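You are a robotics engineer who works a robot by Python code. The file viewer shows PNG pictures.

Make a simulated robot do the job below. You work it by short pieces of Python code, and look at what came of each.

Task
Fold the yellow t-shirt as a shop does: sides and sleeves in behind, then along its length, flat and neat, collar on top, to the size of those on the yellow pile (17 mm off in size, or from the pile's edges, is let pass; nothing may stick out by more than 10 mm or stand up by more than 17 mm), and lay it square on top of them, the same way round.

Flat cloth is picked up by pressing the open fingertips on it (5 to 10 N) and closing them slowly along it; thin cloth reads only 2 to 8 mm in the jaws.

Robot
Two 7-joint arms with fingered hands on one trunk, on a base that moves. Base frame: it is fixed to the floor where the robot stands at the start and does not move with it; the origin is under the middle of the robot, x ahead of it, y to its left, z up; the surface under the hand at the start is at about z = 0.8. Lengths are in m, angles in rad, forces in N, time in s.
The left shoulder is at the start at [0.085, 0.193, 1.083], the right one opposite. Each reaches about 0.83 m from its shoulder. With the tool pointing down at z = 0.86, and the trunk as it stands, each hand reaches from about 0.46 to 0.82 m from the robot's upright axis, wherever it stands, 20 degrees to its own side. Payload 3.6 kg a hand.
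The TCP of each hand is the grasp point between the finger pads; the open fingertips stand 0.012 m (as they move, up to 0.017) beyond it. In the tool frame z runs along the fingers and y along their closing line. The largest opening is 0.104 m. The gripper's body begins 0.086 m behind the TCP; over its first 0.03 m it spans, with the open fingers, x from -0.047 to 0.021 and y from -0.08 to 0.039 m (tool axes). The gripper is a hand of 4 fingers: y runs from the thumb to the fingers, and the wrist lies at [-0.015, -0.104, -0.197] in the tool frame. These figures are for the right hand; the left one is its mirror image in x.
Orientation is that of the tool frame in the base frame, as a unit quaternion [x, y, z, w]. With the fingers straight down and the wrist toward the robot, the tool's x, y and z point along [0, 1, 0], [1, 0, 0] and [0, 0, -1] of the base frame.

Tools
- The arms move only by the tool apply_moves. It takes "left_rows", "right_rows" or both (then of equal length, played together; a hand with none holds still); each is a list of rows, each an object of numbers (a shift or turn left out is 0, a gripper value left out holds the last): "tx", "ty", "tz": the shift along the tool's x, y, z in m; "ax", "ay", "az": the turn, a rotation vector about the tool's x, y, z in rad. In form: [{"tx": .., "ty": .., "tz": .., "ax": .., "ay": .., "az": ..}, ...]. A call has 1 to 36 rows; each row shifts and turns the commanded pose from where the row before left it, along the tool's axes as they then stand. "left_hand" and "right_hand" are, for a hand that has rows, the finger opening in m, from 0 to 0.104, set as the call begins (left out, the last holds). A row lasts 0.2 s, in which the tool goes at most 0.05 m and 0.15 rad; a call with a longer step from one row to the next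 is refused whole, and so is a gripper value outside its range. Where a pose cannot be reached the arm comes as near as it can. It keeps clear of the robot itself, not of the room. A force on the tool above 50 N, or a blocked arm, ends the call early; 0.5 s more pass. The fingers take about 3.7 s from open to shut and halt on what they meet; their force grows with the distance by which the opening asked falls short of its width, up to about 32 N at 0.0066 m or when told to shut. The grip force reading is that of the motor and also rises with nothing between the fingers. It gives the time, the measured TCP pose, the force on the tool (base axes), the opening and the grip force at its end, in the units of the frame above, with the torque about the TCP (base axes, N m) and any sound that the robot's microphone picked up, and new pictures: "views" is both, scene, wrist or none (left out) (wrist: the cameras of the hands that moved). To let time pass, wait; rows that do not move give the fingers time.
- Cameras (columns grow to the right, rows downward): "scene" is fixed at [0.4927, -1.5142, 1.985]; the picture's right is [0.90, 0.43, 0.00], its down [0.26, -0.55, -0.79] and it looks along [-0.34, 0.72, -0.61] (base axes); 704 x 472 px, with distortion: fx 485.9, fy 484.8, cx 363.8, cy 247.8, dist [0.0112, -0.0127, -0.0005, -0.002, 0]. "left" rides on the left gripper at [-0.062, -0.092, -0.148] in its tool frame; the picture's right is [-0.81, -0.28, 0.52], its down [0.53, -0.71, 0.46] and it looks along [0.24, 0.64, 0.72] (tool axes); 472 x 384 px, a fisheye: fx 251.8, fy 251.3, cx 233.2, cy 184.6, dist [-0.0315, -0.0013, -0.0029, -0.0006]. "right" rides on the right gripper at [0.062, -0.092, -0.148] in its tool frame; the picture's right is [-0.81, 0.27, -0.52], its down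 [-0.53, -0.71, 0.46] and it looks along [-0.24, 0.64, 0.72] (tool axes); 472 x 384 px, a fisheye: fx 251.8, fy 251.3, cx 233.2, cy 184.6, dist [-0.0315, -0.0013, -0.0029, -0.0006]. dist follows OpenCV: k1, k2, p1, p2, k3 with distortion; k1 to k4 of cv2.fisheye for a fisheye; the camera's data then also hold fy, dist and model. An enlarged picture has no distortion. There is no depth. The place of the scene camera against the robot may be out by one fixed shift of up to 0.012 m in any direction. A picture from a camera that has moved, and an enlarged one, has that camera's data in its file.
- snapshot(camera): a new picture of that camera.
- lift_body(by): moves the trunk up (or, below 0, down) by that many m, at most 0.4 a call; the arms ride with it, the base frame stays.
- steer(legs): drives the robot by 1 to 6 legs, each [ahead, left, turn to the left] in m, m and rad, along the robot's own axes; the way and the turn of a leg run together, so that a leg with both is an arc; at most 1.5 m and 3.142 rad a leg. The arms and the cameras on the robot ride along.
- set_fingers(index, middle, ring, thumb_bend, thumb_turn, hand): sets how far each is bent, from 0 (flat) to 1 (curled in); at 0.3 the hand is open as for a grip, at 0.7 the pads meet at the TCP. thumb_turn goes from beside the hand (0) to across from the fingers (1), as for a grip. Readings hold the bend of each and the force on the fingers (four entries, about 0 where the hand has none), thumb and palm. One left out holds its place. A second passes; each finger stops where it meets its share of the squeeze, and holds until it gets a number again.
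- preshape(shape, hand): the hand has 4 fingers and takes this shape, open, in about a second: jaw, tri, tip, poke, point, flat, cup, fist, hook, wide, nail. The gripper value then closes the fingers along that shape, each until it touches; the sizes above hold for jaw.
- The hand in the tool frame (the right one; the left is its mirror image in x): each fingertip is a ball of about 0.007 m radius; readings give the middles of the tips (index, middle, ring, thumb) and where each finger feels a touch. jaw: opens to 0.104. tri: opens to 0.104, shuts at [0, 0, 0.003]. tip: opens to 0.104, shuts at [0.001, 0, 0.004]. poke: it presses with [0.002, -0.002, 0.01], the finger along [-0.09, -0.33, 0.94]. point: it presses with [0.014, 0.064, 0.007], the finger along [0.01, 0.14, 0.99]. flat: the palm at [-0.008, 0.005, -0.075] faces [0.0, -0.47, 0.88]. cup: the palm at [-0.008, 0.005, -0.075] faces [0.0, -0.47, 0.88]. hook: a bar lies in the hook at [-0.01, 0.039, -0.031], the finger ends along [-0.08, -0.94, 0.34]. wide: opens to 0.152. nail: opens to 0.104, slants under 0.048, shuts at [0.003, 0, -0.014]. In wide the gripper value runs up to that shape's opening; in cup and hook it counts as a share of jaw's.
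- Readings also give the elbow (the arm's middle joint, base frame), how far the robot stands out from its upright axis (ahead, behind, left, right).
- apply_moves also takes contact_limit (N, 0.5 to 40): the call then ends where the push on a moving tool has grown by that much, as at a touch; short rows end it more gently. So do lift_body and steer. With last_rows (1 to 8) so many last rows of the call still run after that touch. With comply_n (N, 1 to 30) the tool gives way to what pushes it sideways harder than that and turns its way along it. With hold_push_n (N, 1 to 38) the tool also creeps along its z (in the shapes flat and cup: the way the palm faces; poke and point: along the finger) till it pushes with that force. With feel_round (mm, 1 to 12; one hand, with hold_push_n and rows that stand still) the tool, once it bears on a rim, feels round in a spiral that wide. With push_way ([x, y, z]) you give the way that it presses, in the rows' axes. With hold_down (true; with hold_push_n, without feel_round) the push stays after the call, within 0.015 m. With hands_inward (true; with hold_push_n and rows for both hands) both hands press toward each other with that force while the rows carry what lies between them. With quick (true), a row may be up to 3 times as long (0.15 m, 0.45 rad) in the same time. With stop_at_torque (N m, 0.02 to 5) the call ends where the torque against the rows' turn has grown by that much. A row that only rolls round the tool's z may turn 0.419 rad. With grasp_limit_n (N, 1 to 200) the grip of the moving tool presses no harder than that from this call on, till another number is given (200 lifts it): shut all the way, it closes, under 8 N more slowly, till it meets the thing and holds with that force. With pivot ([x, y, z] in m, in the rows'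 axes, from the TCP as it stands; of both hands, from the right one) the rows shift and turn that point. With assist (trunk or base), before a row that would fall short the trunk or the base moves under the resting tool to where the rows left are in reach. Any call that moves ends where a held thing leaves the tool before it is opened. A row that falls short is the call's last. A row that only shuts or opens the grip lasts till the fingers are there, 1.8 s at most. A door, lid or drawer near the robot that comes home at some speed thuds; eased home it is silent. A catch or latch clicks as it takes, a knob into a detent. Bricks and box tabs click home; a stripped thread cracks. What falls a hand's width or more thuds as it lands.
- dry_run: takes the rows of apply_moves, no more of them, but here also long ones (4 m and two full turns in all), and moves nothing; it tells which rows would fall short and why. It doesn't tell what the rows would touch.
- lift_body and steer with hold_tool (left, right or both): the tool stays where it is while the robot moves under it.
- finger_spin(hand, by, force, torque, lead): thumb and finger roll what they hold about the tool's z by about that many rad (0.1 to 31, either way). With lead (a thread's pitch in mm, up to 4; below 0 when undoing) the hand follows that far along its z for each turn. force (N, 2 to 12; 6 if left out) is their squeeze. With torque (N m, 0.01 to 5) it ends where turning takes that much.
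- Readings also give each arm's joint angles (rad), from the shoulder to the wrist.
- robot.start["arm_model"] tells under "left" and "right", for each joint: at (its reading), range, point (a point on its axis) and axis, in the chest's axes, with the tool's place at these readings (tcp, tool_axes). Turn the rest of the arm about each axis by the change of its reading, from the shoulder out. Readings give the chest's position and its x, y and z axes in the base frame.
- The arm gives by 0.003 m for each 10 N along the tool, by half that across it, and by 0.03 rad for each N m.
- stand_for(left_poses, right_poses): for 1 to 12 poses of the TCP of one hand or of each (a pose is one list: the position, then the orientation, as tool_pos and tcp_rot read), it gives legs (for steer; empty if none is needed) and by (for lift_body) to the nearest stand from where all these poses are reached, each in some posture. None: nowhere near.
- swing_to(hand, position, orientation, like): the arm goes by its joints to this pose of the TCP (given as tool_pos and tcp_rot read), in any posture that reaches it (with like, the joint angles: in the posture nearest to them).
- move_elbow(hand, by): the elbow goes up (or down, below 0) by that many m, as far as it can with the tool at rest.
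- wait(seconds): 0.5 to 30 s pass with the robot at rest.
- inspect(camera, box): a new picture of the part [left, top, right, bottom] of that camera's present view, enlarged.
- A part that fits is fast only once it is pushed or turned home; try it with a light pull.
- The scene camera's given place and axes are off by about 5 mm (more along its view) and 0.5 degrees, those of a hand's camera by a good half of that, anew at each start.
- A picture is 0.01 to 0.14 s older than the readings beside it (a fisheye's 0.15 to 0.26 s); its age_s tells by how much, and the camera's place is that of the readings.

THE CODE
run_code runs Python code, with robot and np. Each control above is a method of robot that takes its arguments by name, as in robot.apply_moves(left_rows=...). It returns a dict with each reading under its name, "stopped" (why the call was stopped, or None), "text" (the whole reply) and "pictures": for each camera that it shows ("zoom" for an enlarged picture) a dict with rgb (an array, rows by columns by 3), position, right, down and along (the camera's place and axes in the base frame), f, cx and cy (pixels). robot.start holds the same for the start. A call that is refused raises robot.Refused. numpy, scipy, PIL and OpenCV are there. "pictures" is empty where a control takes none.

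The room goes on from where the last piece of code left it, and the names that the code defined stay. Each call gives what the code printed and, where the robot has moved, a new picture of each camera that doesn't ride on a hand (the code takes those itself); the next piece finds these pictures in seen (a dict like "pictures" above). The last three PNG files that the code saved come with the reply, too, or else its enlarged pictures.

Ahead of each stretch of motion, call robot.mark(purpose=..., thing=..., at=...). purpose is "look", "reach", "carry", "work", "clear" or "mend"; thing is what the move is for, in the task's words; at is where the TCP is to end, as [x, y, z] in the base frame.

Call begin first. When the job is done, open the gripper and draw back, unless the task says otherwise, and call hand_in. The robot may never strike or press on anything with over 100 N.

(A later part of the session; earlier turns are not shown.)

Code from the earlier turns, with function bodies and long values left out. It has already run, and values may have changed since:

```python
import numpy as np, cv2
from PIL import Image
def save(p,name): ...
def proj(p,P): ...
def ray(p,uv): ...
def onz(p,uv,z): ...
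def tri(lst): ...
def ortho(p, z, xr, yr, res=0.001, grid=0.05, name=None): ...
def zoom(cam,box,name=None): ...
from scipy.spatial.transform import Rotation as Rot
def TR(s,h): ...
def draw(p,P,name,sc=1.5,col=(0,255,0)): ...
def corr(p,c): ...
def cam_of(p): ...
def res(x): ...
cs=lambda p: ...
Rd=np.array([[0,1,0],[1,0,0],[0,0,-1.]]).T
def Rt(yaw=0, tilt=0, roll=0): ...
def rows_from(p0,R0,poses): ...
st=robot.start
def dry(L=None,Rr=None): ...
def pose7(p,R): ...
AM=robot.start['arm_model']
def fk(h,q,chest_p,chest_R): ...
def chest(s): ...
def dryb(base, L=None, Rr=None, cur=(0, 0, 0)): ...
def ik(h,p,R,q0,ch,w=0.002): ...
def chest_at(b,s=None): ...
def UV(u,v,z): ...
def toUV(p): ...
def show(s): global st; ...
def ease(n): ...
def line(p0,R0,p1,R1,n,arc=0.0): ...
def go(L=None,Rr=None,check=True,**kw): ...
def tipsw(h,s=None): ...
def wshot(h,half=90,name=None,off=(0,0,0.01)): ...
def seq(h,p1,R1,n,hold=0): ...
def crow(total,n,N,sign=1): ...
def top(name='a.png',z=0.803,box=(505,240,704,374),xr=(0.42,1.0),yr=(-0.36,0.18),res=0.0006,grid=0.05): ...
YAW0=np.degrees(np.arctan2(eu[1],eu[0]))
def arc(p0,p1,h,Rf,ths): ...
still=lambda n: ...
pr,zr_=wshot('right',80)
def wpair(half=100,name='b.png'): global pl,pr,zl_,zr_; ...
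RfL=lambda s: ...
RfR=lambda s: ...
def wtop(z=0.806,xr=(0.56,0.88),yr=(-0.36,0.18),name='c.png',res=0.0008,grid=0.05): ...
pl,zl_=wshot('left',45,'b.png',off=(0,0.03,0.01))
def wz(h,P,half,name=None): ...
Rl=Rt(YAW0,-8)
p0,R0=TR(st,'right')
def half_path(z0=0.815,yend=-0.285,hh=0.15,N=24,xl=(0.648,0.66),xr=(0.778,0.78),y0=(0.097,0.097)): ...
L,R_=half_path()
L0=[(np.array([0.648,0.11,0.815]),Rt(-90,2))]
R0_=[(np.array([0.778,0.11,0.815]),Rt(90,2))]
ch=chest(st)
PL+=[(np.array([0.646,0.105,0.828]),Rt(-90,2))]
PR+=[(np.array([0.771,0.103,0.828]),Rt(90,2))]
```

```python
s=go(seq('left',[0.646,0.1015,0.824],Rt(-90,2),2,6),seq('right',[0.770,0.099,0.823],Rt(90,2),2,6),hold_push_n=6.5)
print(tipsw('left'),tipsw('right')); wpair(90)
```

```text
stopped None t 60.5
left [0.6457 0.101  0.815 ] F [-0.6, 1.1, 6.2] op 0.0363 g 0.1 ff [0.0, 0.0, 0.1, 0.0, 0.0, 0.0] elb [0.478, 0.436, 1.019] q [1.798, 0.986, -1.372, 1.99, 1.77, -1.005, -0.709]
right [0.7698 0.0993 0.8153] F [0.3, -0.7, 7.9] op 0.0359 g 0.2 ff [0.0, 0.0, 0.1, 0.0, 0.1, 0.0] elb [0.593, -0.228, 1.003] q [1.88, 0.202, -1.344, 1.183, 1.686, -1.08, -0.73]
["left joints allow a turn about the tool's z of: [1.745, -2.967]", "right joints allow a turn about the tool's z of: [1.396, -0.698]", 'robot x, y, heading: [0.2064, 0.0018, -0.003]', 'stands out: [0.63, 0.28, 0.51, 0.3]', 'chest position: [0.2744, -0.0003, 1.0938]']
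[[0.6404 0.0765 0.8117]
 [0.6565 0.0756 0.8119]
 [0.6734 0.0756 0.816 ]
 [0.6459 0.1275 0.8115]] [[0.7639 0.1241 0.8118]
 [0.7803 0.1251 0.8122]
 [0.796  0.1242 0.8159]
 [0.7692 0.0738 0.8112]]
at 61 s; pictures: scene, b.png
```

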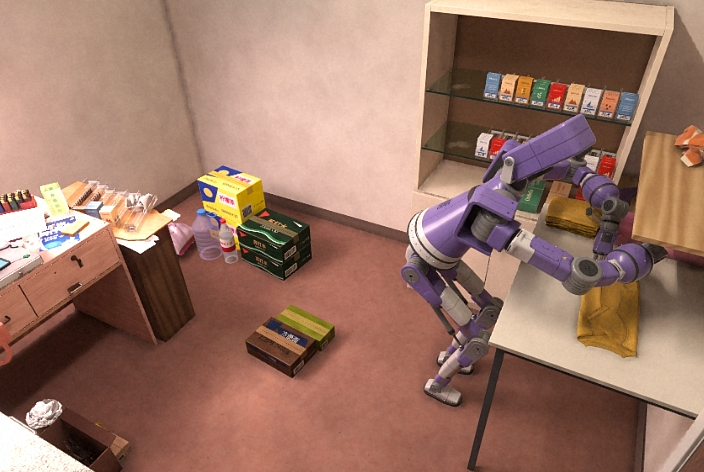

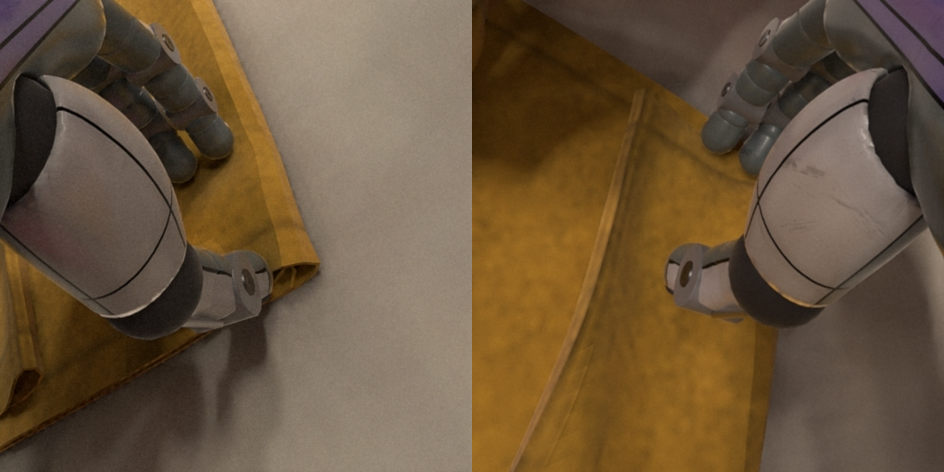

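```python
robot.mark(purpose='work',thing='pinch the hem corners of the yellow t-shirt',at=[0.77,0.084,0.815])
s=robot.apply_moves(left_rows=crow(0.017,6,11,1),right_rows=crow(0.015,6,11,-1),left_hand=0.0,right_hand=0.0,hold_push_n=6.5); show(s)
print(tipsw('left'),tipsw('right')); 
p=top(z=0.805,box=(555,250,675,370),xr=(0.56,0.88),res=0.0005,grid=0.02); wpair(90)
```

```text
stopped None t 63.2
left [0.6461 0.0841 0.8155] F [-0.2, -0.2, 7.0] op 0.0 g 32.0 ff [0.0, 0.0, 0.0, 0.1, 0.0, 0.0] elb [0.488, 0.428, 1.016] q [1.799, 0.944, -1.374, 1.99, 1.738, -0.995, -0.661]
right [0.7709 0.0846 0.8163] F [1.0, 0.3, 6.0] op 0.0 g 31.9 ff [0.1, 0.0, 0.0, 0.0, 0.0, 0.0] elb [0.591, -0.241, 1.002] q [1.873, 0.243, -1.332, 1.215, 1.689, -1.089, -0.74]
["left joints allow a turn about the tool's z of: [1.745, -2.967]", "right joints allow a turn about the tool's z of: [1.396, -0.698]", 'robot x, y, heading: [0.2064, 0.0018, -0.003]', 'stands out: [0.63, 0.28, 0.5, 0.31]', 'chest position: [0.2745, -0.0003, 1.0937]']
[[0.6392 0.0808 0.8109]
 [0.6576 0.0813 0.8111]
 [0.6743 0.0844 0.8141]
 [0.6464 0.0965 0.8117]] [[0.7638 0.0907 0.811 ]
 [0.7769 0.0918 0.8124]
 [0.7987 0.0837 0.8169]
 [0.7697 0.0755 0.8121]]
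at 63 s; pictures: scene, a.png, b.png
```

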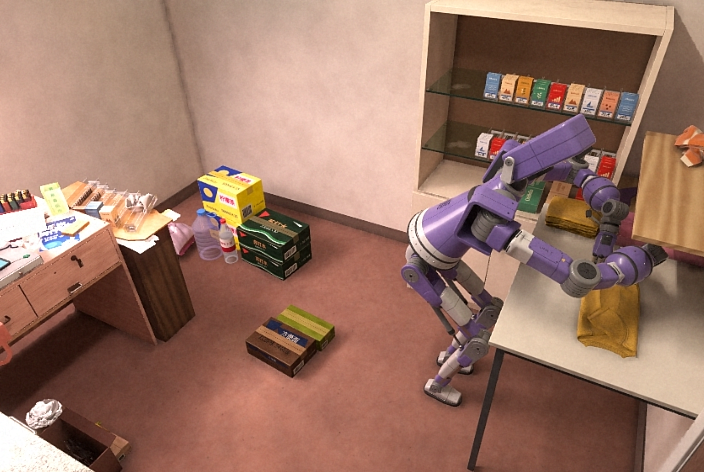

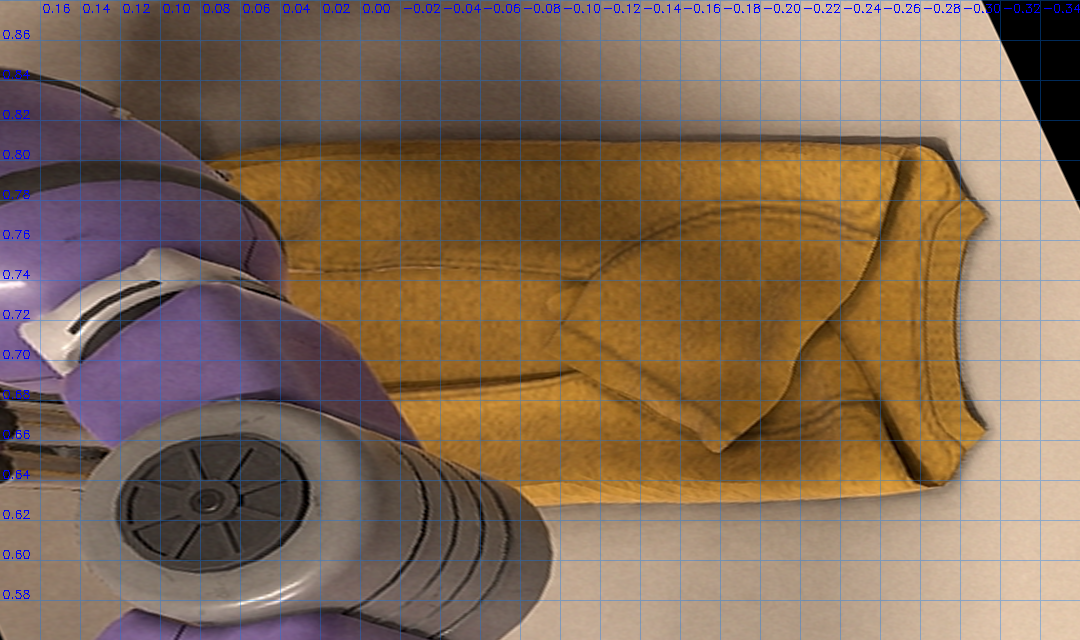

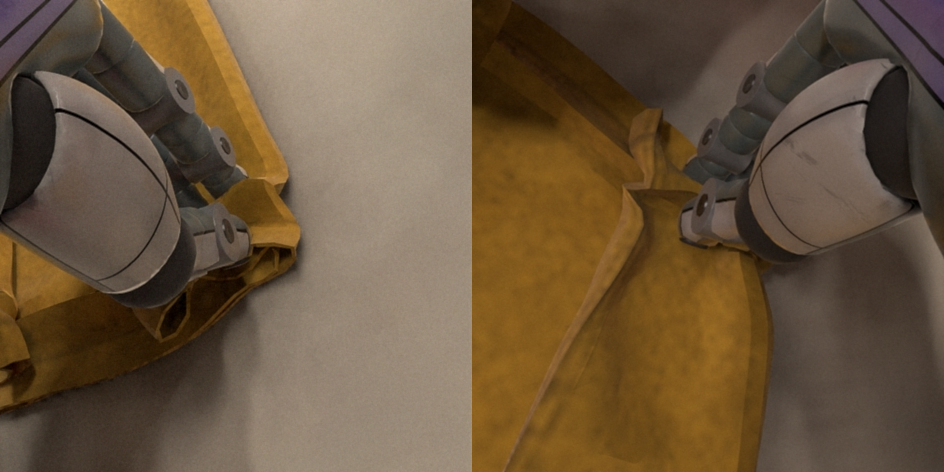

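```python
from scipy.interpolate import CubicSpline
K=np.array([(-0.174,0),(-0.160,0.02),(-0.14,0.045),(-0.115,0.072),(-0.09,0.098),(-0.06,0.121),(-0.03,0.134),(0,0.138),(0.03,0.136),(0.06,0.127),(0.09,0.11),(0.115,0.09),(0.14,0.065),(0.158,0.042),(0.172,0.022)])
sK=np.r_[0,np.cumsum(np.linalg.norm(np.diff(K,axis=0),axis=1))]; spl=CubicSpline(sK/sK[-1],K)
def half_pose(t):
    D,h=spl(t); y=-0.0897-D; z=0.816+h; w=min(1,h/0.085) if t<0.5 else np.clip((h-0.022)/0.06,0,1); w=w*w*(3-2*w)
    L=(np.array([0.646+0.010*t,y,z]),Rot.from_euler('y',-21*w,degrees=True).as_matrix()@Rt(-90+8*w,2-10*t))
    tl=2+32*w if t<0.5 else 22+12*w
    R_=(np.array([0.771+0.010*t,y,z]),Rt(90,tl))
    return L,R_
ts=np.r_[0.015,np.linspace(0.045,0.975,24),1.0]
HL=[half_pose(t)[0] for t in ts]; HR=[half_pose(t)[1] for t in ts]
print(dry(HL,HR)['text'])
def shelf_gap(P):
    lo=np.array([0.683,-0.222,1.155]);hi=np.array([1.05,0.54,1.18]); return np.linalg.norm(np.maximum(0,np.maximum(lo-P,P-hi)))
wr=lambda h,p_,R__: p_+R__@np.array([0.015 if h=='left' else -0.015,-0.104,-0.197])
print(np.round([shelf_gap(wr('left',*x)) for x in HL],3)); print(np.round([shelf_gap(wr('right',*x)) for x in HR],3))
robot.mark(purpose='work',thing='fold the yellow t-shirt along its length',at=list(HR[-1][0]))
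s=go(HL[:11],HR[:11])
zoom('scene',[555,230,675,370],'a.png'); wpair(150)
```

```text
every row is in reach
left fingertips at the last pose, as now bent (base frame): [[0.648, -0.264, 0.83], [0.665, -0.264, 0.829], [0.682, -0.262, 0.833], [0.655, -0.248, 0.833]]
right fingertips at the last pose, as now bent (base frame): [[0.773, -0.255, 0.834], [0.786, -0.254, 0.834], [0.808, -0.262, 0.836], [0.779, -0.269, 0.829]]
[0.142 0.131 0.123 0.121 0.125 0.129 0.126 0.119 0.113 0.109 0.106 0.104
 0.104 0.103 0.103 0.103 0.103 0.105 0.107 0.111 0.116 0.117 0.106 0.095
 0.1   0.108]
[0.141 0.136 0.136 0.143 0.151 0.155 0.149 0.136 0.125 0.114 0.107 0.106
 0.11  0.119 0.132 0.147 0.163 0.181 0.199 0.217 0.235 0.251 0.258 0.26
 0.264 0.272]
stopped None t 65.9
left [ 0.6497 -0.0437  0.9416] F [-0.1, -0.3, 0.0] op 0.0 g 31.7 ff [0.0, 0.0, 0.0, 0.0, 0.0, 0.0] elb [0.57, 0.337, 1.07] q [2.086, 0.574, -1.323, 2.206, 1.203, -1.18, 0.131]
right [ 0.7747 -0.0445  0.9414] F [-0.1, -0.2, 0.0] op 0.0 g 32.0 ff [0.0, 0.0, 0.0, 0.1, 0.0, 0.0] elb [0.536, -0.36, 0.979] q [1.684, 0.634, -0.874, 1.368, 2.168, -1.199, -1.091]
["left joints allow a turn about the tool's z of: [3.316, -2.443]", "right joints allow a turn about the tool's z of: [3.84, -1.92]", 'robot x, y, heading: [0.2064, 0.0017, -0.003]', 'stands out: [0.63, 0.28, 0.4, 0.44]', 'chest position: [0.2753, -0.0003, 1.0938]']
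at 69 s; pictures: scene, a.png, b.png
```

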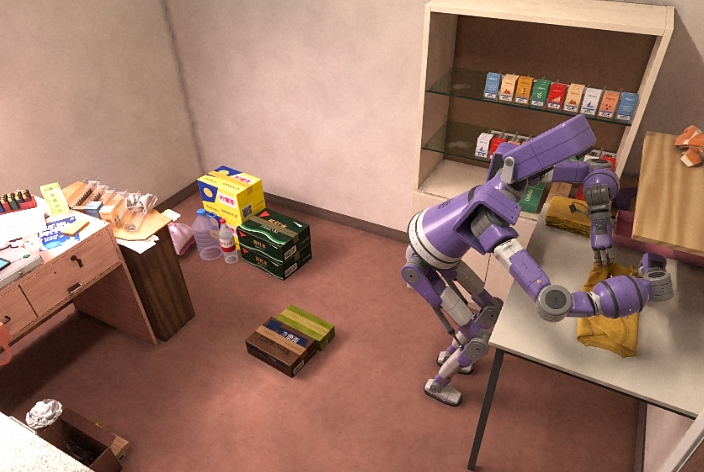

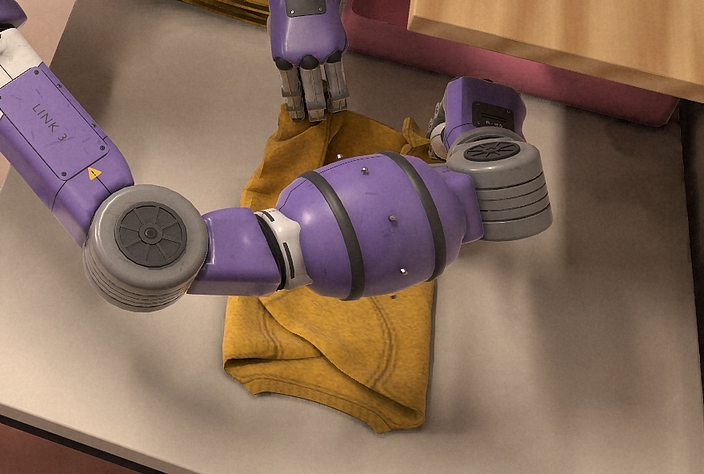

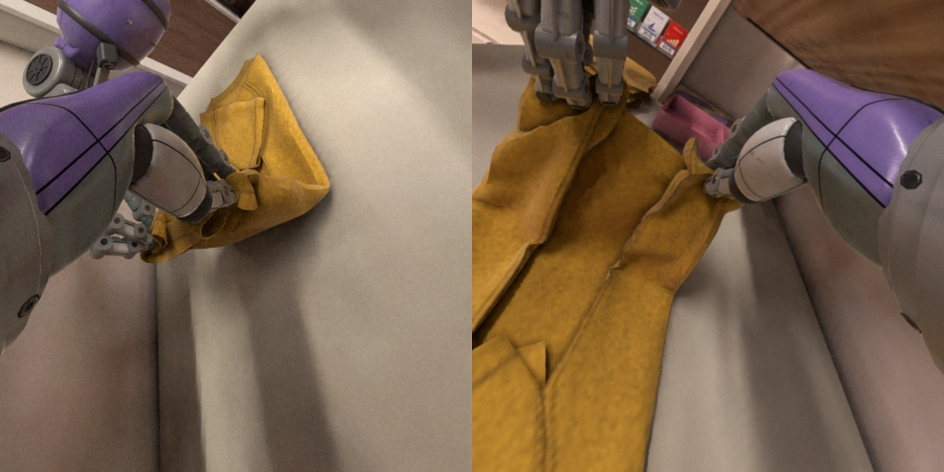

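```python
s=go(HL[11:],HR[11:])
p=top(z=0.808,box=(555,270,675,385),xr=(0.56,0.88),yr=(-0.38,0.02),res=0.0005,grid=0.02); save(p,'c.png'); wpair(150)
```

```text
stopped None t 76.8
left [ 0.6559 -0.2619  0.8379] F [-0.2, 0.2, 0.1] op 0.0 g 31.4 ff [0.0, 0.1, 0.0, 0.0, 0.1, 0.0] elb [0.586, 0.092, 1.037] q [1.997, -0.232, -1.475, 1.155, 1.471, -1.126, -0.216]
right [ 0.781  -0.2606  0.8377] F [0.0, 0.0, 0.3] op 0.0 g 32.0 ff [0.1, 0.1, 0.1, 0.0, 0.0, 0.0] elb [0.508, -0.4, 0.988] q [1.67, 0.792, -0.894, 0.897, 2.143, -1.597, -1.562]
["left joints allow a turn about the tool's z of: [0.349, -1.222]", "right joints allow a turn about the tool's z of: [1.571, -0.524]", 'robot x, y, heading: [0.2064, 0.0018, -0.003]', 'stands out: [0.62, 0.28, 0.26, 0.51]', 'chest position: [0.2754, -0.0001, 1.093]']
at 77 s; pictures: scene, a.png, c.png, b.png
```

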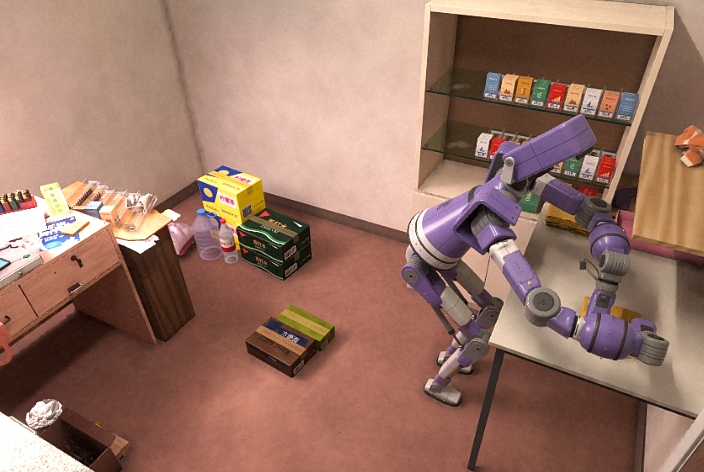

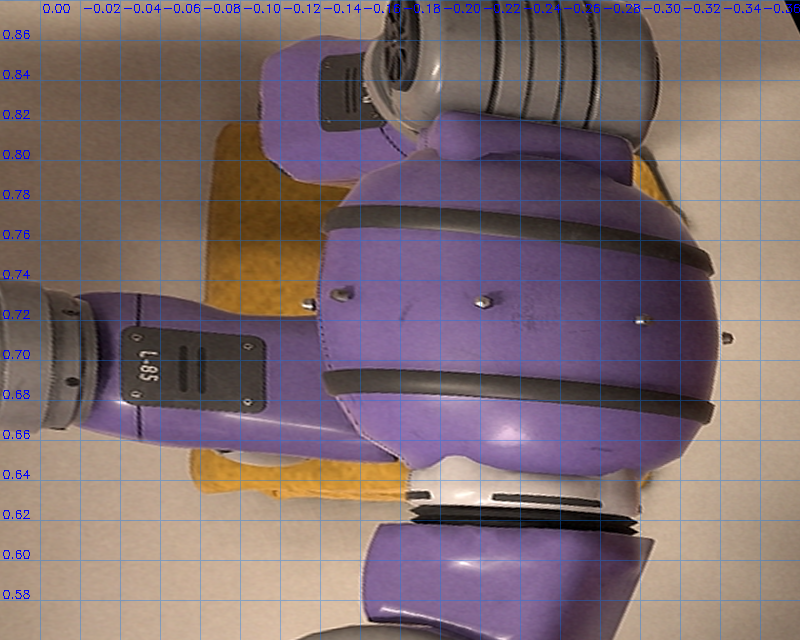

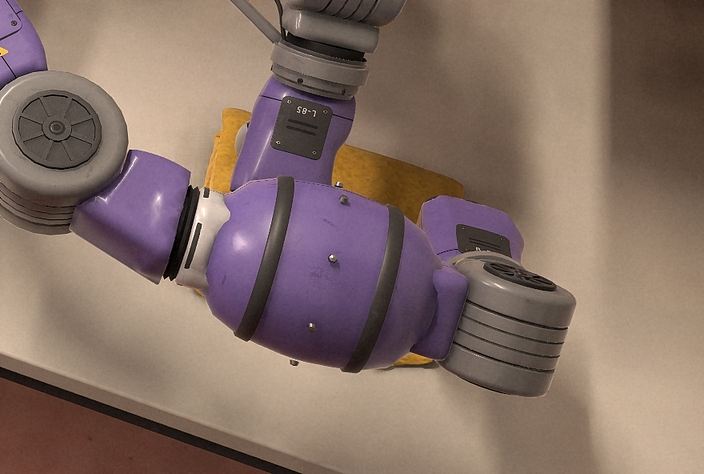

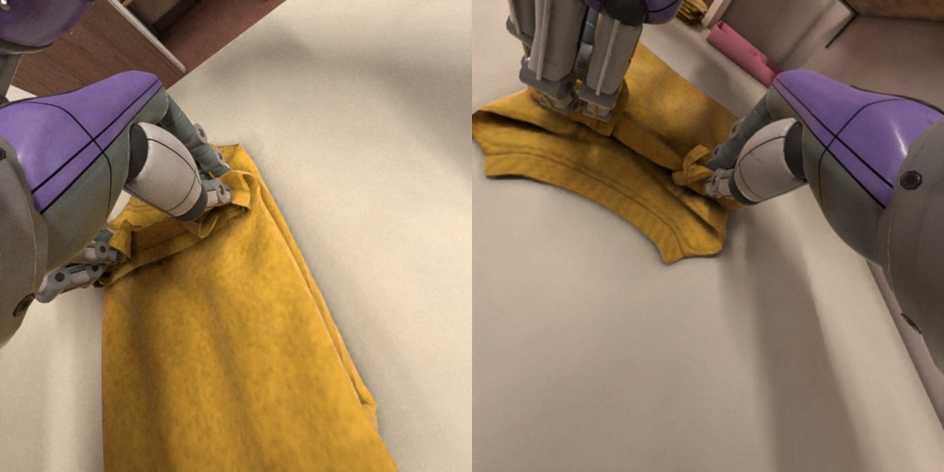

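```python
wtop(z=0.812,xr=(0.59,0.85),yr=(-0.36,-0.04),res=0.0005,grid=0.02,name='a.png')
print('collar tips',onz(zr_,(669-472,264),0.803),onz(zr_,(486-472,176),0.803))
Image.fromarray(np.hstack([pl['rgb'],pr['rgb']])).save('b.png')
print('fold far/near',[onz(p,uv,0.82) for uv in [(462,183),(345,146),(226,108)]])
```

```text
collar tips [ 0.7676 -0.3191  0.803 ] [ 0.6587 -0.3171  0.803 ]
fold far/near [array([ 0.8142, -0.1055,  0.82  ]), array([ 0.7271, -0.0999,  0.82  ]), array([ 0.6346, -0.0935,  0.82  ])]
at 77 s; pictures: a.png, b.png
```

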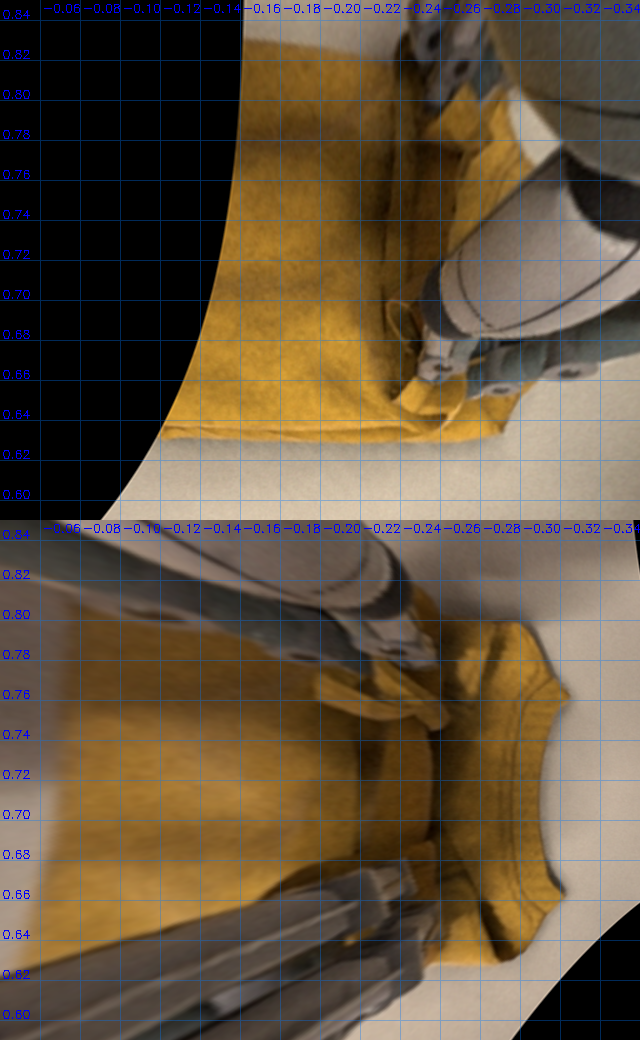

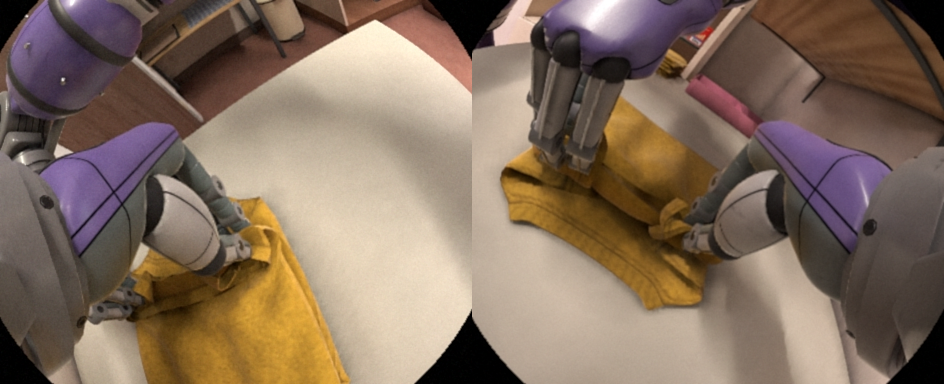

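```python
robot.mark(purpose='clear',thing='hem of the yellow t-shirt',at=[0.775,-0.235,0.862])
pL,RL=TR(st,'left');pR,RR=TR(st,'right')
PL=line(pL,RL,pL+[0,-0.008,0.006],Rt(-90,-4),5); PR=line(pR,RR,pR+[0,-0.008,0.008],Rt(90,10),5)
PL+=line(*PL[-1],pL+[0.002,-0.005,0.028],Rt(-90,-4),3); PR+=line(*PR[-1],pR+[-0.004,-0.005,0.028],Rt(90,2),3)
s=go(PL,PR,left_hand=0.034,right_hand=0.034)
wtop(z=0.825,xr=(0.59,0.85),yr=(-0.36,-0.04),res=0.0005,grid=0.02,name='a.png'); wpair(120)
```

```text
stopped None t 79.0
left [ 0.6581 -0.2676  0.8659] F [-0.1, 0.0, 0.0] op 0.0352 g 0.0 ff [0.0, 0.1, 0.1, 0.0, 0.1, 0.1] elb [0.59, 0.099, 1.055] q [2.056, -0.208, -1.48, 1.18, 1.555, -1.075, -0.216]
right [ 0.7771 -0.2662  0.8658] F [0.2, -0.2, -0.2] op 0.0359 g 0.0 ff [0.1, 0.1, 0.0, 0.0, 0.0, 0.0] elb [0.508, -0.411, 1.02] q [1.803, 0.846, -1.002, 1.154, 1.901, -1.576, -1.297]
["left joints allow a turn about the tool's z of: [0.524, -1.222]", "right joints allow a turn about the tool's z of: [1.222, -1.571]", 'robot x, y, heading: [0.2064, 0.0018, -0.003]', 'stands out: [0.63, 0.28, 0.26, 0.5]', 'chest position: [0.2754, -0.0003, 1.0938]']
at 79 s; pictures: scene, a.png, b.png
```

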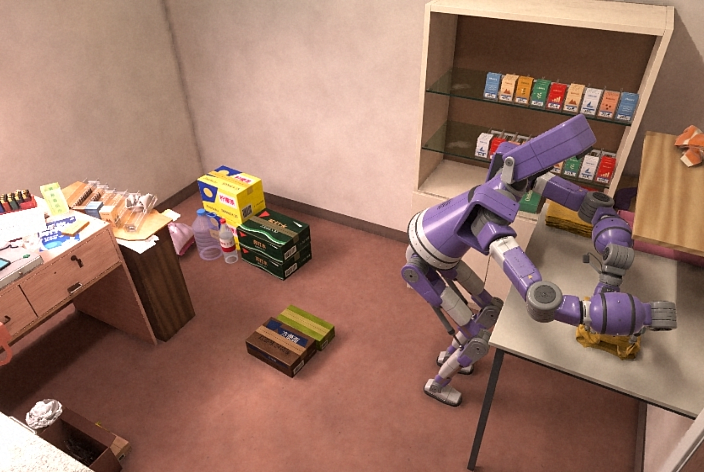

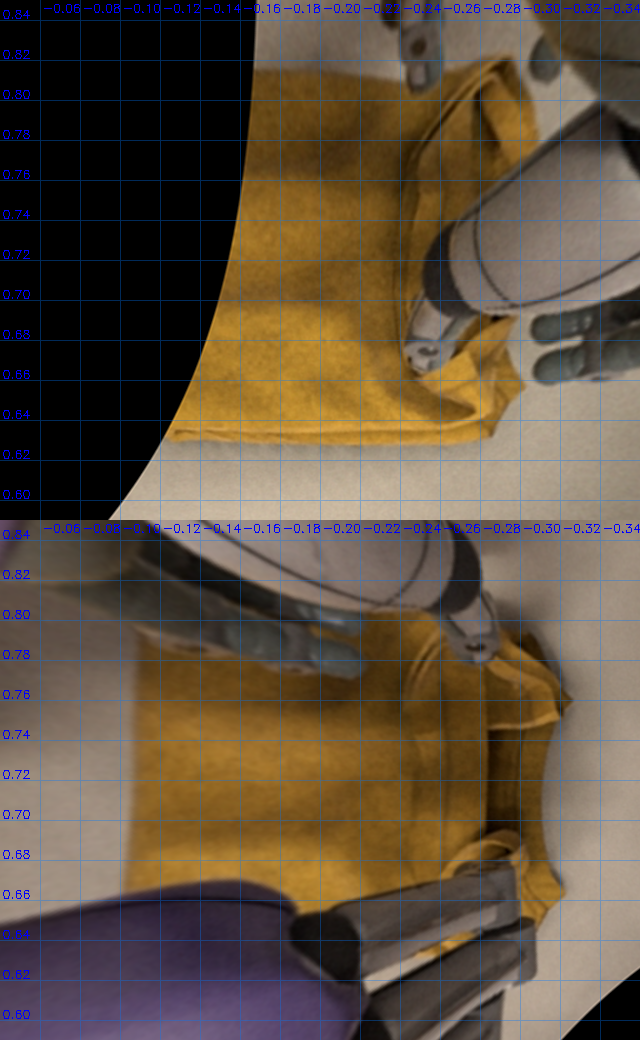

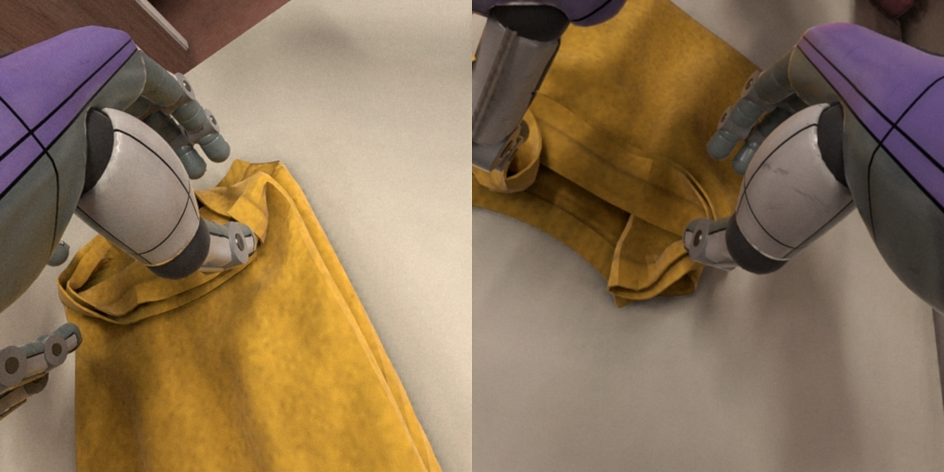

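```python
robot.mark(purpose='work',thing='brush the hem of the yellow t-shirt flat',at=[0.76,-0.345,0.85])
pL,RL=TR(st,'left');pR,RR=TR(st,'right')
Rl=Rt(-90,-8);Rr_=Rt(90,-8)
SL=np.array([0.662,-0.187,0.834]);SR=np.array([0.760,-0.236,0.834])
PL=line(pL,RL,SL+[0,0,0.016],Rl,5,arc=0.008)+[(SL+[0,0,0.005],Rl),(SL,Rl)]
PR=line(pR,RR,SR+[0,0,0.02],Rr_,5,arc=0.004)+[(SR+[0,0,0.007],Rr_),(SR,Rr_)]
for d,dz in [(0.007,0),(0.016,0),(0.027,0),(0.038,0),(0.049,0),(0.06,-0.001),(0.071,-0.002),(0.082,-0.003),(0.093,-0.004),(0.103,-0.003),(0.11,0.004),(0.112,0.022)]:
    PL.append((SL+[0,-d,dz],Rl));PR.append((SR+[0,-d,dz],Rr_))
s=go(PL,PR)
wtop(z=0.818,xr=(0.59,0.85),yr=(-0.36,-0.04),res=0.0005,grid=0.02,name='a.png'); wpair(120); zoom('scene',[565,290,665,375],'c.png');
```

```text
stopped None t 83.4
left [ 0.6613 -0.2987  0.8559] F [-0.3, -0.3, -0.1] op 0.0348 g 0.0 ff [0.0, 0.0, 0.1, 0.0, 0.0, 0.0] elb [0.568, 0.045, 1.057] q [2.054, -0.394, -1.475, 0.894, 1.569, -1.133, -0.319]
right [ 0.7604 -0.348   0.8569] F [0.1, -0.2, -0.4] op 0.0359 g 0.0 ff [0.0, 0.0, 0.1, 0.0, 0.0, 0.0] elb [0.488, -0.432, 1.031] q [1.826, 0.948, -1.038, 1.145, 1.792, -1.642, -1.396]
["left joints allow a turn about the tool's z of: [0.0, -0.524]", "right joints allow a turn about the tool's z of: [1.396, -1.571]", 'robot x, y, heading: [0.2064, 0.0018, -0.003]', 'stands out: [0.61, 0.28, 0.26, 0.52]', 'chest position: [0.2751, -0.0002, 1.0939]']
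at 83 s; pictures: scene, a.png, b.png, c.png
```

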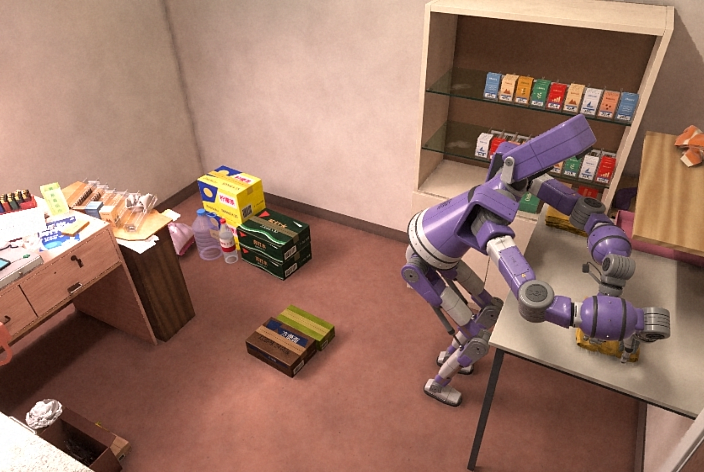

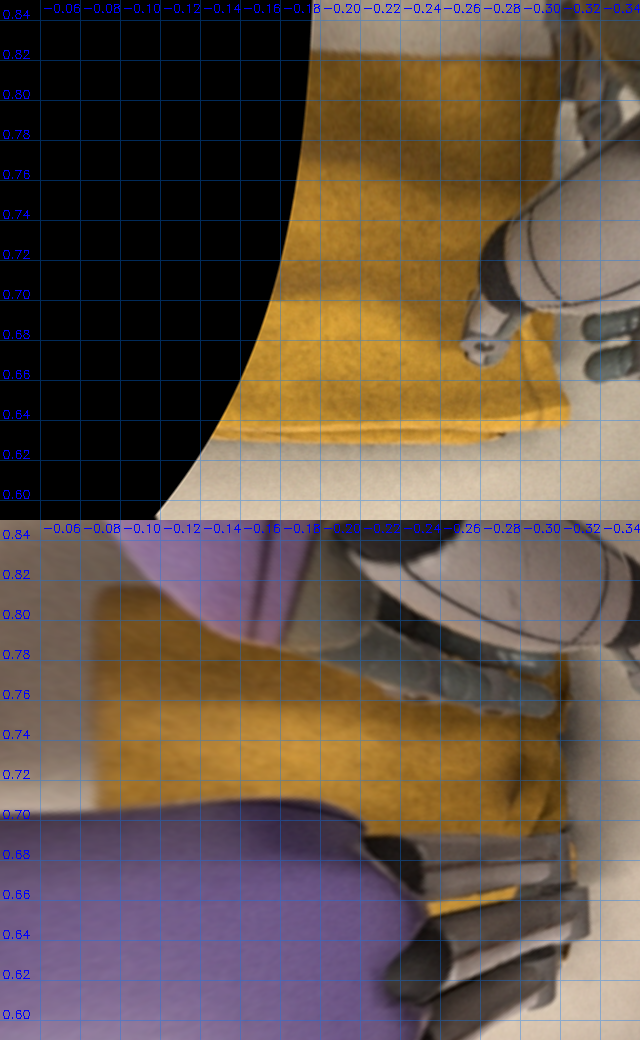

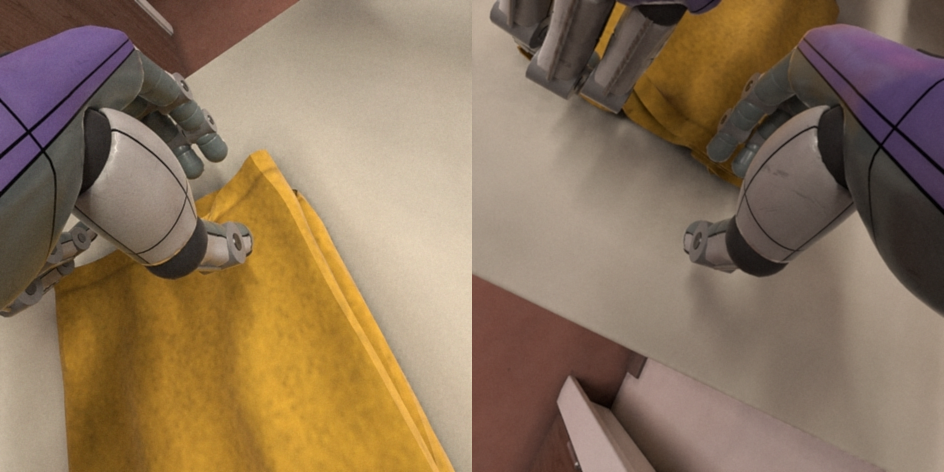

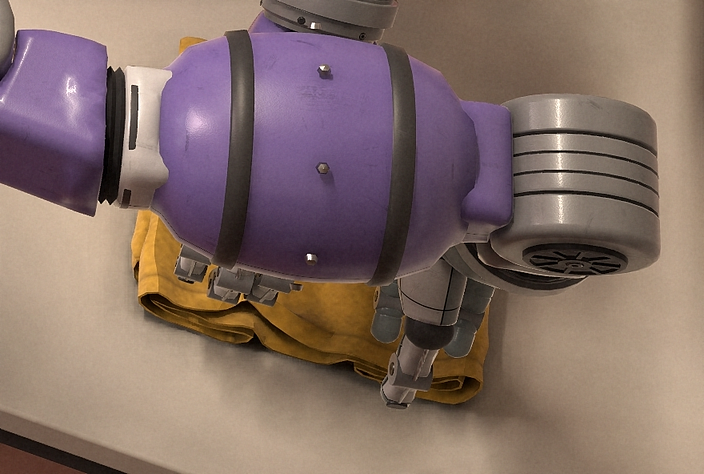

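```python
def Rh(yaw,tilt=0,lean=0):
    # lean>0: wrist leans to the hand's own left (+tool x)
    return Rot.from_euler('z',yaw,degrees=True).as_matrix()@Rot.from_euler('x',-lean,degrees=True).as_matrix()@Rot.from_euler('y',-tilt,degrees=True).as_matrix()@Rd
print(wr('left',np.zeros(3),Rh(0,0,10)))
pick=[((np.array([0.655,-0.105,0.818]),Rh(80,-5,4)),(np.array([0.795,-0.113,0.818]),Rh(96,-5,-4))),
      ((np.array([0.655,-0.19,0.92]),Rh(80,5,4)),(np.array([0.795,-0.198,0.92]),Rh(96,5,-4))),
      ((np.array([0.655,-0.27,1.05]),Rh(80,15,4)),(np.array([0.795,-0.278,1.05]),Rh(96,15,-4)))]
place=[((np.array([0.65,0.46,1.085]),Rh(5,35,0)),(np.array([0.65,0.32,1.085]),Rh(19,35,-4))),
       ((np.array([0.455,0.46,0.885]),Rh(5,35,0)),(np.array([0.455,0.32,0.885]),Rh(19,35,-4)))]
def segd(a,b,c,d):
    t=np.linspace(0,1,12)[:,None]; A=a+(b-a)*t;B=c+(d-c)*t; return np.min(np.linalg.norm(A[:,None]-B[None],axis=-1))
qn={'left':np.array([1.9,0.6,-1.35,1.6,0.9,-1.3,1.2]),'right':np.array([1.9,0.6,-1.3,1.5,1.2,-1.2,0.3])}
def evalb(b,poses):
    ch=chest_at(b); out=[]
    for Lp,Rp in poses:
        ql,el,Pl=ik('left',*Lp,qn['left'],ch); qr,er,Pr=ik('right',*Rp,qn['right'],ch)
        out.append('e %.3f %.3f J4 %.2f %.2f J6 %.2f %.2f J7 %.2f %.2f J2 %.2f %.2f arms %.3f elbL %s'%(el,er,ql[3],qr[3],ql[5],qr[5],ql[6],qr[6],ql[1],qr[1],segd(Pl[3],Pl[5],Pr[3],Pr[5]),Pl[3].round(2)))
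    return out
for b in [(0.2,-0.2,0),(0.2,-0.3,0),(0.2,-0.3,15),(0.18,-0.35,25),(0.2,-0.25,20)]:
    print(b); [print('  ',x) for x in evalb(b,pick)]
for b in [(0.05,0,20),(0.0,0.05,20),(0.1,-0.05,30),(0.05,0.0,35),(0.15,-0.1,40),(0.0,0.1,10)]:
    print(b); [print('  ',x) for x in evalb(b,place)]
print(robot.stand_for(left_poses=[pose7(*x[0]) for x in pick],right_poses=[pose7(*x[1]) for x in pick])['text'])
print(robot.stand_for(left_poses=[pose7(*x[0]) for x in place],right_poses=[pose7(*x[1]) for x in place])['text'])
```

```text
[-0.104   0.049   0.1914]
(0.2, -0.2, 0)
   e 0.000 0.000 J4 1.99 0.68 J6 -2.01 -1.41 J7 2.94 -1.03 J2 0.44 -0.05 arms 0.127 elbL [0.58 0.1  1.05]
   e 0.000 0.000 J4 1.71 0.98 J6 -2.01 -1.55 J7 3.00 -0.97 J2 0.03 0.25 arms 0.129 elbL [ 0.58 -0.02  1.18]
   e 0.004 0.000 J4 1.19 0.87 J6 -2.01 -1.76 J7 2.59 -0.98 J2 -0.40 0.37 arms 0.121 elbL [ 0.49 -0.15  1.27]
(0.2, -0.3, 0)
   e 0.000 0.016 J4 2.14 0.21 J6 -2.01 -1.27 J7 2.73 -1.15 J2 0.77 -0.40 arms 0.117 elbL [0.52 0.09 1.04]
   e 0.000 0.000 J4 1.98 0.76 J6 -2.01 -1.47 J7 2.96 -0.95 J2 0.35 -0.01 arms 0.136 elbL [ 0.57 -0.03  1.18]
   e 0.000 0.000 J4 1.60 0.85 J6 -2.01 -1.64 J7 2.71 -0.89 J2 -0.07 0.18 arms 0.136 elbL [ 0.51 -0.15  1.3 ]
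(0.2, -0.3, 15)
   e 0.000 0.000 J4 1.91 0.84 J6 -2.01 -1.32 J7 2.58 -0.81 J2 0.41 0.14 arms 0.166 elbL [0.49 0.08 1.03]
   e 0.000 0.000 J4 1.74 1.22 J6 -2.01 -1.42 J7 2.78 -0.73 J2 0.03 0.47 arms 0.173 elbL [ 0.53 -0.03  1.16]
   e 0.000 0.000 J4 1.33 1.24 J6 -2.01 -1.59 J7 2.53 -0.71 J2 -0.35 0.63 arms 0.169 elbL [ 0.47 -0.17  1.27]
(0.18, -0.35, 25)
   e 0.000 0.000 J4 1.69 0.77 J6 -2.01 -1.30 J7 2.24 -0.81 J2 0.26 0.23 arms 0.167 elbL [0.42 0.03 1.  ]
   e 0.000 0.000 J4 1.59 1.21 J6 -2.01 -1.38 J7 2.53 -0.70 J2 -0.05 0.60 arms 0.180 elbL [ 0.47 -0.05  1.14]
   e 0.000 0.000 J4 1.23 1.26 J6 -2.01 -1.55 J7 2.37 -0.67 J2 -0.40 0.77 arms 0.177 elbL [ 0.44 -0.18  1.25]
(0.2, -0.25, 20)
   e 0.000 0.000 J4 1.76 1.17 J6 -2.01 -1.32 J7 2.62 -0.72 J2 0.15 0.46 arms 0.177 elbL [0.5  0.08 1.03]
   e 0.000 0.000 J4 1.53 1.39 J6 -2.01 -1.43 J7 2.73 -0.74 J2 -0.23 0.75 arms 0.172 elbL [ 0.52 -0.03  1.16]
   e 0.036 0.000 J4 1.30 1.33 J6 -2.01 -1.64 J7 2.55 -0.74 J2 -0.40 0.88 arms 0.210 elbL [ 0.46 -0.11  1.26]
(0.05, 0, 20)
   e 0.000 0.000 J4 1.54 1.47 J6 -0.76 -1.51 J7 0.48 1.28 J2 0.92 0.07 arms 0.224 elbL [0.18 0.5  1.08]
   e 0.000 0.000 J4 2.19 1.86 J6 -0.38 -1.94 J7 1.53 1.57 J2 1.56 -0.09 arms 0.224 elbL [-0.02  0.51  1.07]
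(0.0, 0.05, 20)
   e 0.000 0.000 J4 1.43 1.50 J6 -0.78 -1.41 J7 0.60 1.19 J2 0.73 0.22 arms 0.224 elbL [0.18 0.52 1.09]
   e 0.000 0.000 J4 2.19 2.00 J6 -0.60 -1.85 J7 1.37 1.48 J2 1.34 0.12 arms 0.224 elbL [-0.01  0.57  1.04]
(0.1, -0.05, 30)
   e 0.000 0.000 J4 1.44 1.57 J6 -0.74 -1.70 J7 0.25 1.36 J2 0.79 0.13 arms 0.224 elbL [0.18 0.45 1.08]
   e 0.000 0.000 J4 2.05 1.79 J6 -0.19 -2.01 J7 1.10 2.18 J2 1.45 -0.21 arms 0.224 elbL [-0.03  0.45  1.06]
(0.05, 0.0, 35)
   e 0.000 0.000 J4 1.26 1.74 J6 -0.70 -1.68 J7 0.35 1.28 J2 0.48 0.43 arms 0.224 elbL [0.18 0.47 1.09]
   e 0.000 0.000 J4 2.04 2.06 J6 -0.44 -2.01 J7 0.99 1.27 J2 1.12 0.12 arms 0.224 elbL [-0.03  0.51  1.01]
(0.15, -0.1, 40)
   e 0.000 0.000 J4 1.28 1.61 J6 -0.78 -1.86 J7 -0.05 1.43 J2 0.61 0.17 arms 0.222 elbL [0.2  0.4  1.06]
   e 0.000 0.000 J4 1.87 1.69 J6 -0.22 -2.01 J7 -0.26 2.35 J2 1.29 -0.29 arms 0.221 elbL [-0.02  0.39  1.02]
(0.0, 0.1, 10)
   e 0.000 0.000 J4 1.69 1.49 J6 -0.92 -1.34 J7 0.79 1.15 J2 0.96 0.12 arms 0.224 elbL [0.21 0.58 1.09]
   e 0.000 0.000 J4 2.40 2.06 J6 -0.77 -1.77 J7 1.62 1.41 J2 1.55 0.09 arms 0.224 elbL [0.03 0.62 1.07]
legs: [[0.375, -0.75, 0.0], [0.0, 0.0, 1.047]]
by: -0.2
legs: [[0.0, 0.0, 0.524]]
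by: 0.0
at 83 s; pictures: scene
```

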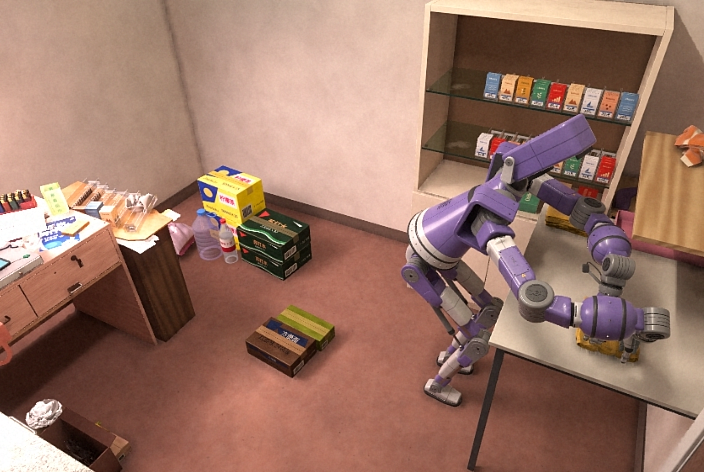

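```python
def margin(h,q):
    rg=np.array(AM[h]['range']); m=np.minimum(q-rg[:,0],rg[:,1]-q); m[3]=min(q[3]-0.35,m[3]); return m.min(),int(m.argmin())+1
place=[((np.array([0.645,0.46,1.085]),Rh(8,33,0)),(np.array([0.645,0.32,1.085]),Rh(22,33,-4))),
       ((np.array([0.56,0.46,0.97]),Rh(8,30,0)),(np.array([0.56,0.32,0.97]),Rh(22,30,-4))),
       ((np.array([0.455,0.46,0.885]),Rh(8,25,0)),(np.array([0.455,0.32,0.885]),Rh(22,25,-4)))]
res_=[]
for bx in (-0.02,0.03,0.08,0.13):
  for by in (-0.1,-0.05,0.0):
    for hd in (15,25,35):
        ch=chest_at((bx,by,hd)); m=9; ey=-9; E=0; why=None
        for Lp,Rp in place:
            for h,ps in(('left',Lp),('right',Rp)):
                q,e,P=ik(h,*ps,qn[h],ch); mm,j=margin(h,q); E=max(E,e)
                if mm<m: m=mm; why=(h,j)
                if h=='left': ey=max(ey,P[3][1])
        res_.append((round(m,2),round(ey,2),round(E,3),bx,by,hd,why))
for r_ in sorted(res_,reverse=True)[:20]: print(r_)
```

```text
(np.float64(0.35), np.float64(0.47), np.float64(0.0), -0.02, -0.05, 25, ('right', 6))
(np.float64(0.34), np.float64(0.52), np.float64(0.0), -0.02, 0.0, 15, ('right', 2))
(np.float64(0.27), np.float64(0.52), np.float64(0.0), -0.02, 0.0, 25, ('right', 6))
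(np.float64(0.24), np.float64(0.52), np.float64(0.0), 0.03, 0.0, 15, ('right', 6))
(np.float64(0.22), np.float64(0.42), np.float64(0.0), -0.02, -0.1, 25, ('left', 4))
(np.float64(0.21), np.float64(0.47), np.float64(0.0), 0.03, -0.05, 25, ('right', 6))
(np.float64(0.2), np.float64(0.42), np.float64(0.0), 0.03, -0.1, 35, ('right', 6))
(np.float64(0.2), np.float64(0.42), np.float64(0.0), 0.03, -0.1, 25, ('right', 2))
(np.float64(0.18), np.float64(0.51), np.float64(0.0), -0.02, 0.0, 35, ('right', 6))
(np.float64(0.14), np.float64(0.47), np.float64(0.0), 0.03, -0.05, 15, ('right', 2))
(np.float64(0.14), np.float64(0.47), np.float64(0.0), -0.02, -0.05, 15, ('right', 2))
(np.float64(0.13), np.float64(0.52), np.float64(0.0), 0.03, 0.0, 25, ('right', 6))
(np.float64(0.13), np.float64(0.42), np.float64(0.0), 0.08, -0.1, 25, ('right', 2))
(np.float64(0.11), np.float64(0.52), np.float64(0.0), 0.08, 0.0, 15, ('right', 6))
(np.float64(0.1), np.float64(0.47), np.float64(0.0), 0.03, -0.05, 35, ('right', 6))
(np.float64(0.1), np.float64(0.46), np.float64(0.0), -0.02, -0.05, 35, ('left', 4))
(np.float64(0.09), np.float64(0.47), np.float64(0.0), 0.08, -0.05, 25, ('right', 6))
(np.float64(0.08), np.float64(0.41), np.float64(0.0), 0.08, -0.1, 35, ('right', 6))
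(np.float64(0.07), np.float64(0.47), np.float64(0.0), 0.08, -0.05, 15, ('right', 2))
(np.float64(0.04), np.float64(0.42), np.float64(0.0), 0.13, -0.1, 25, ('right', 2))
at 83 s; pictures: none, as the robot has not moved
```

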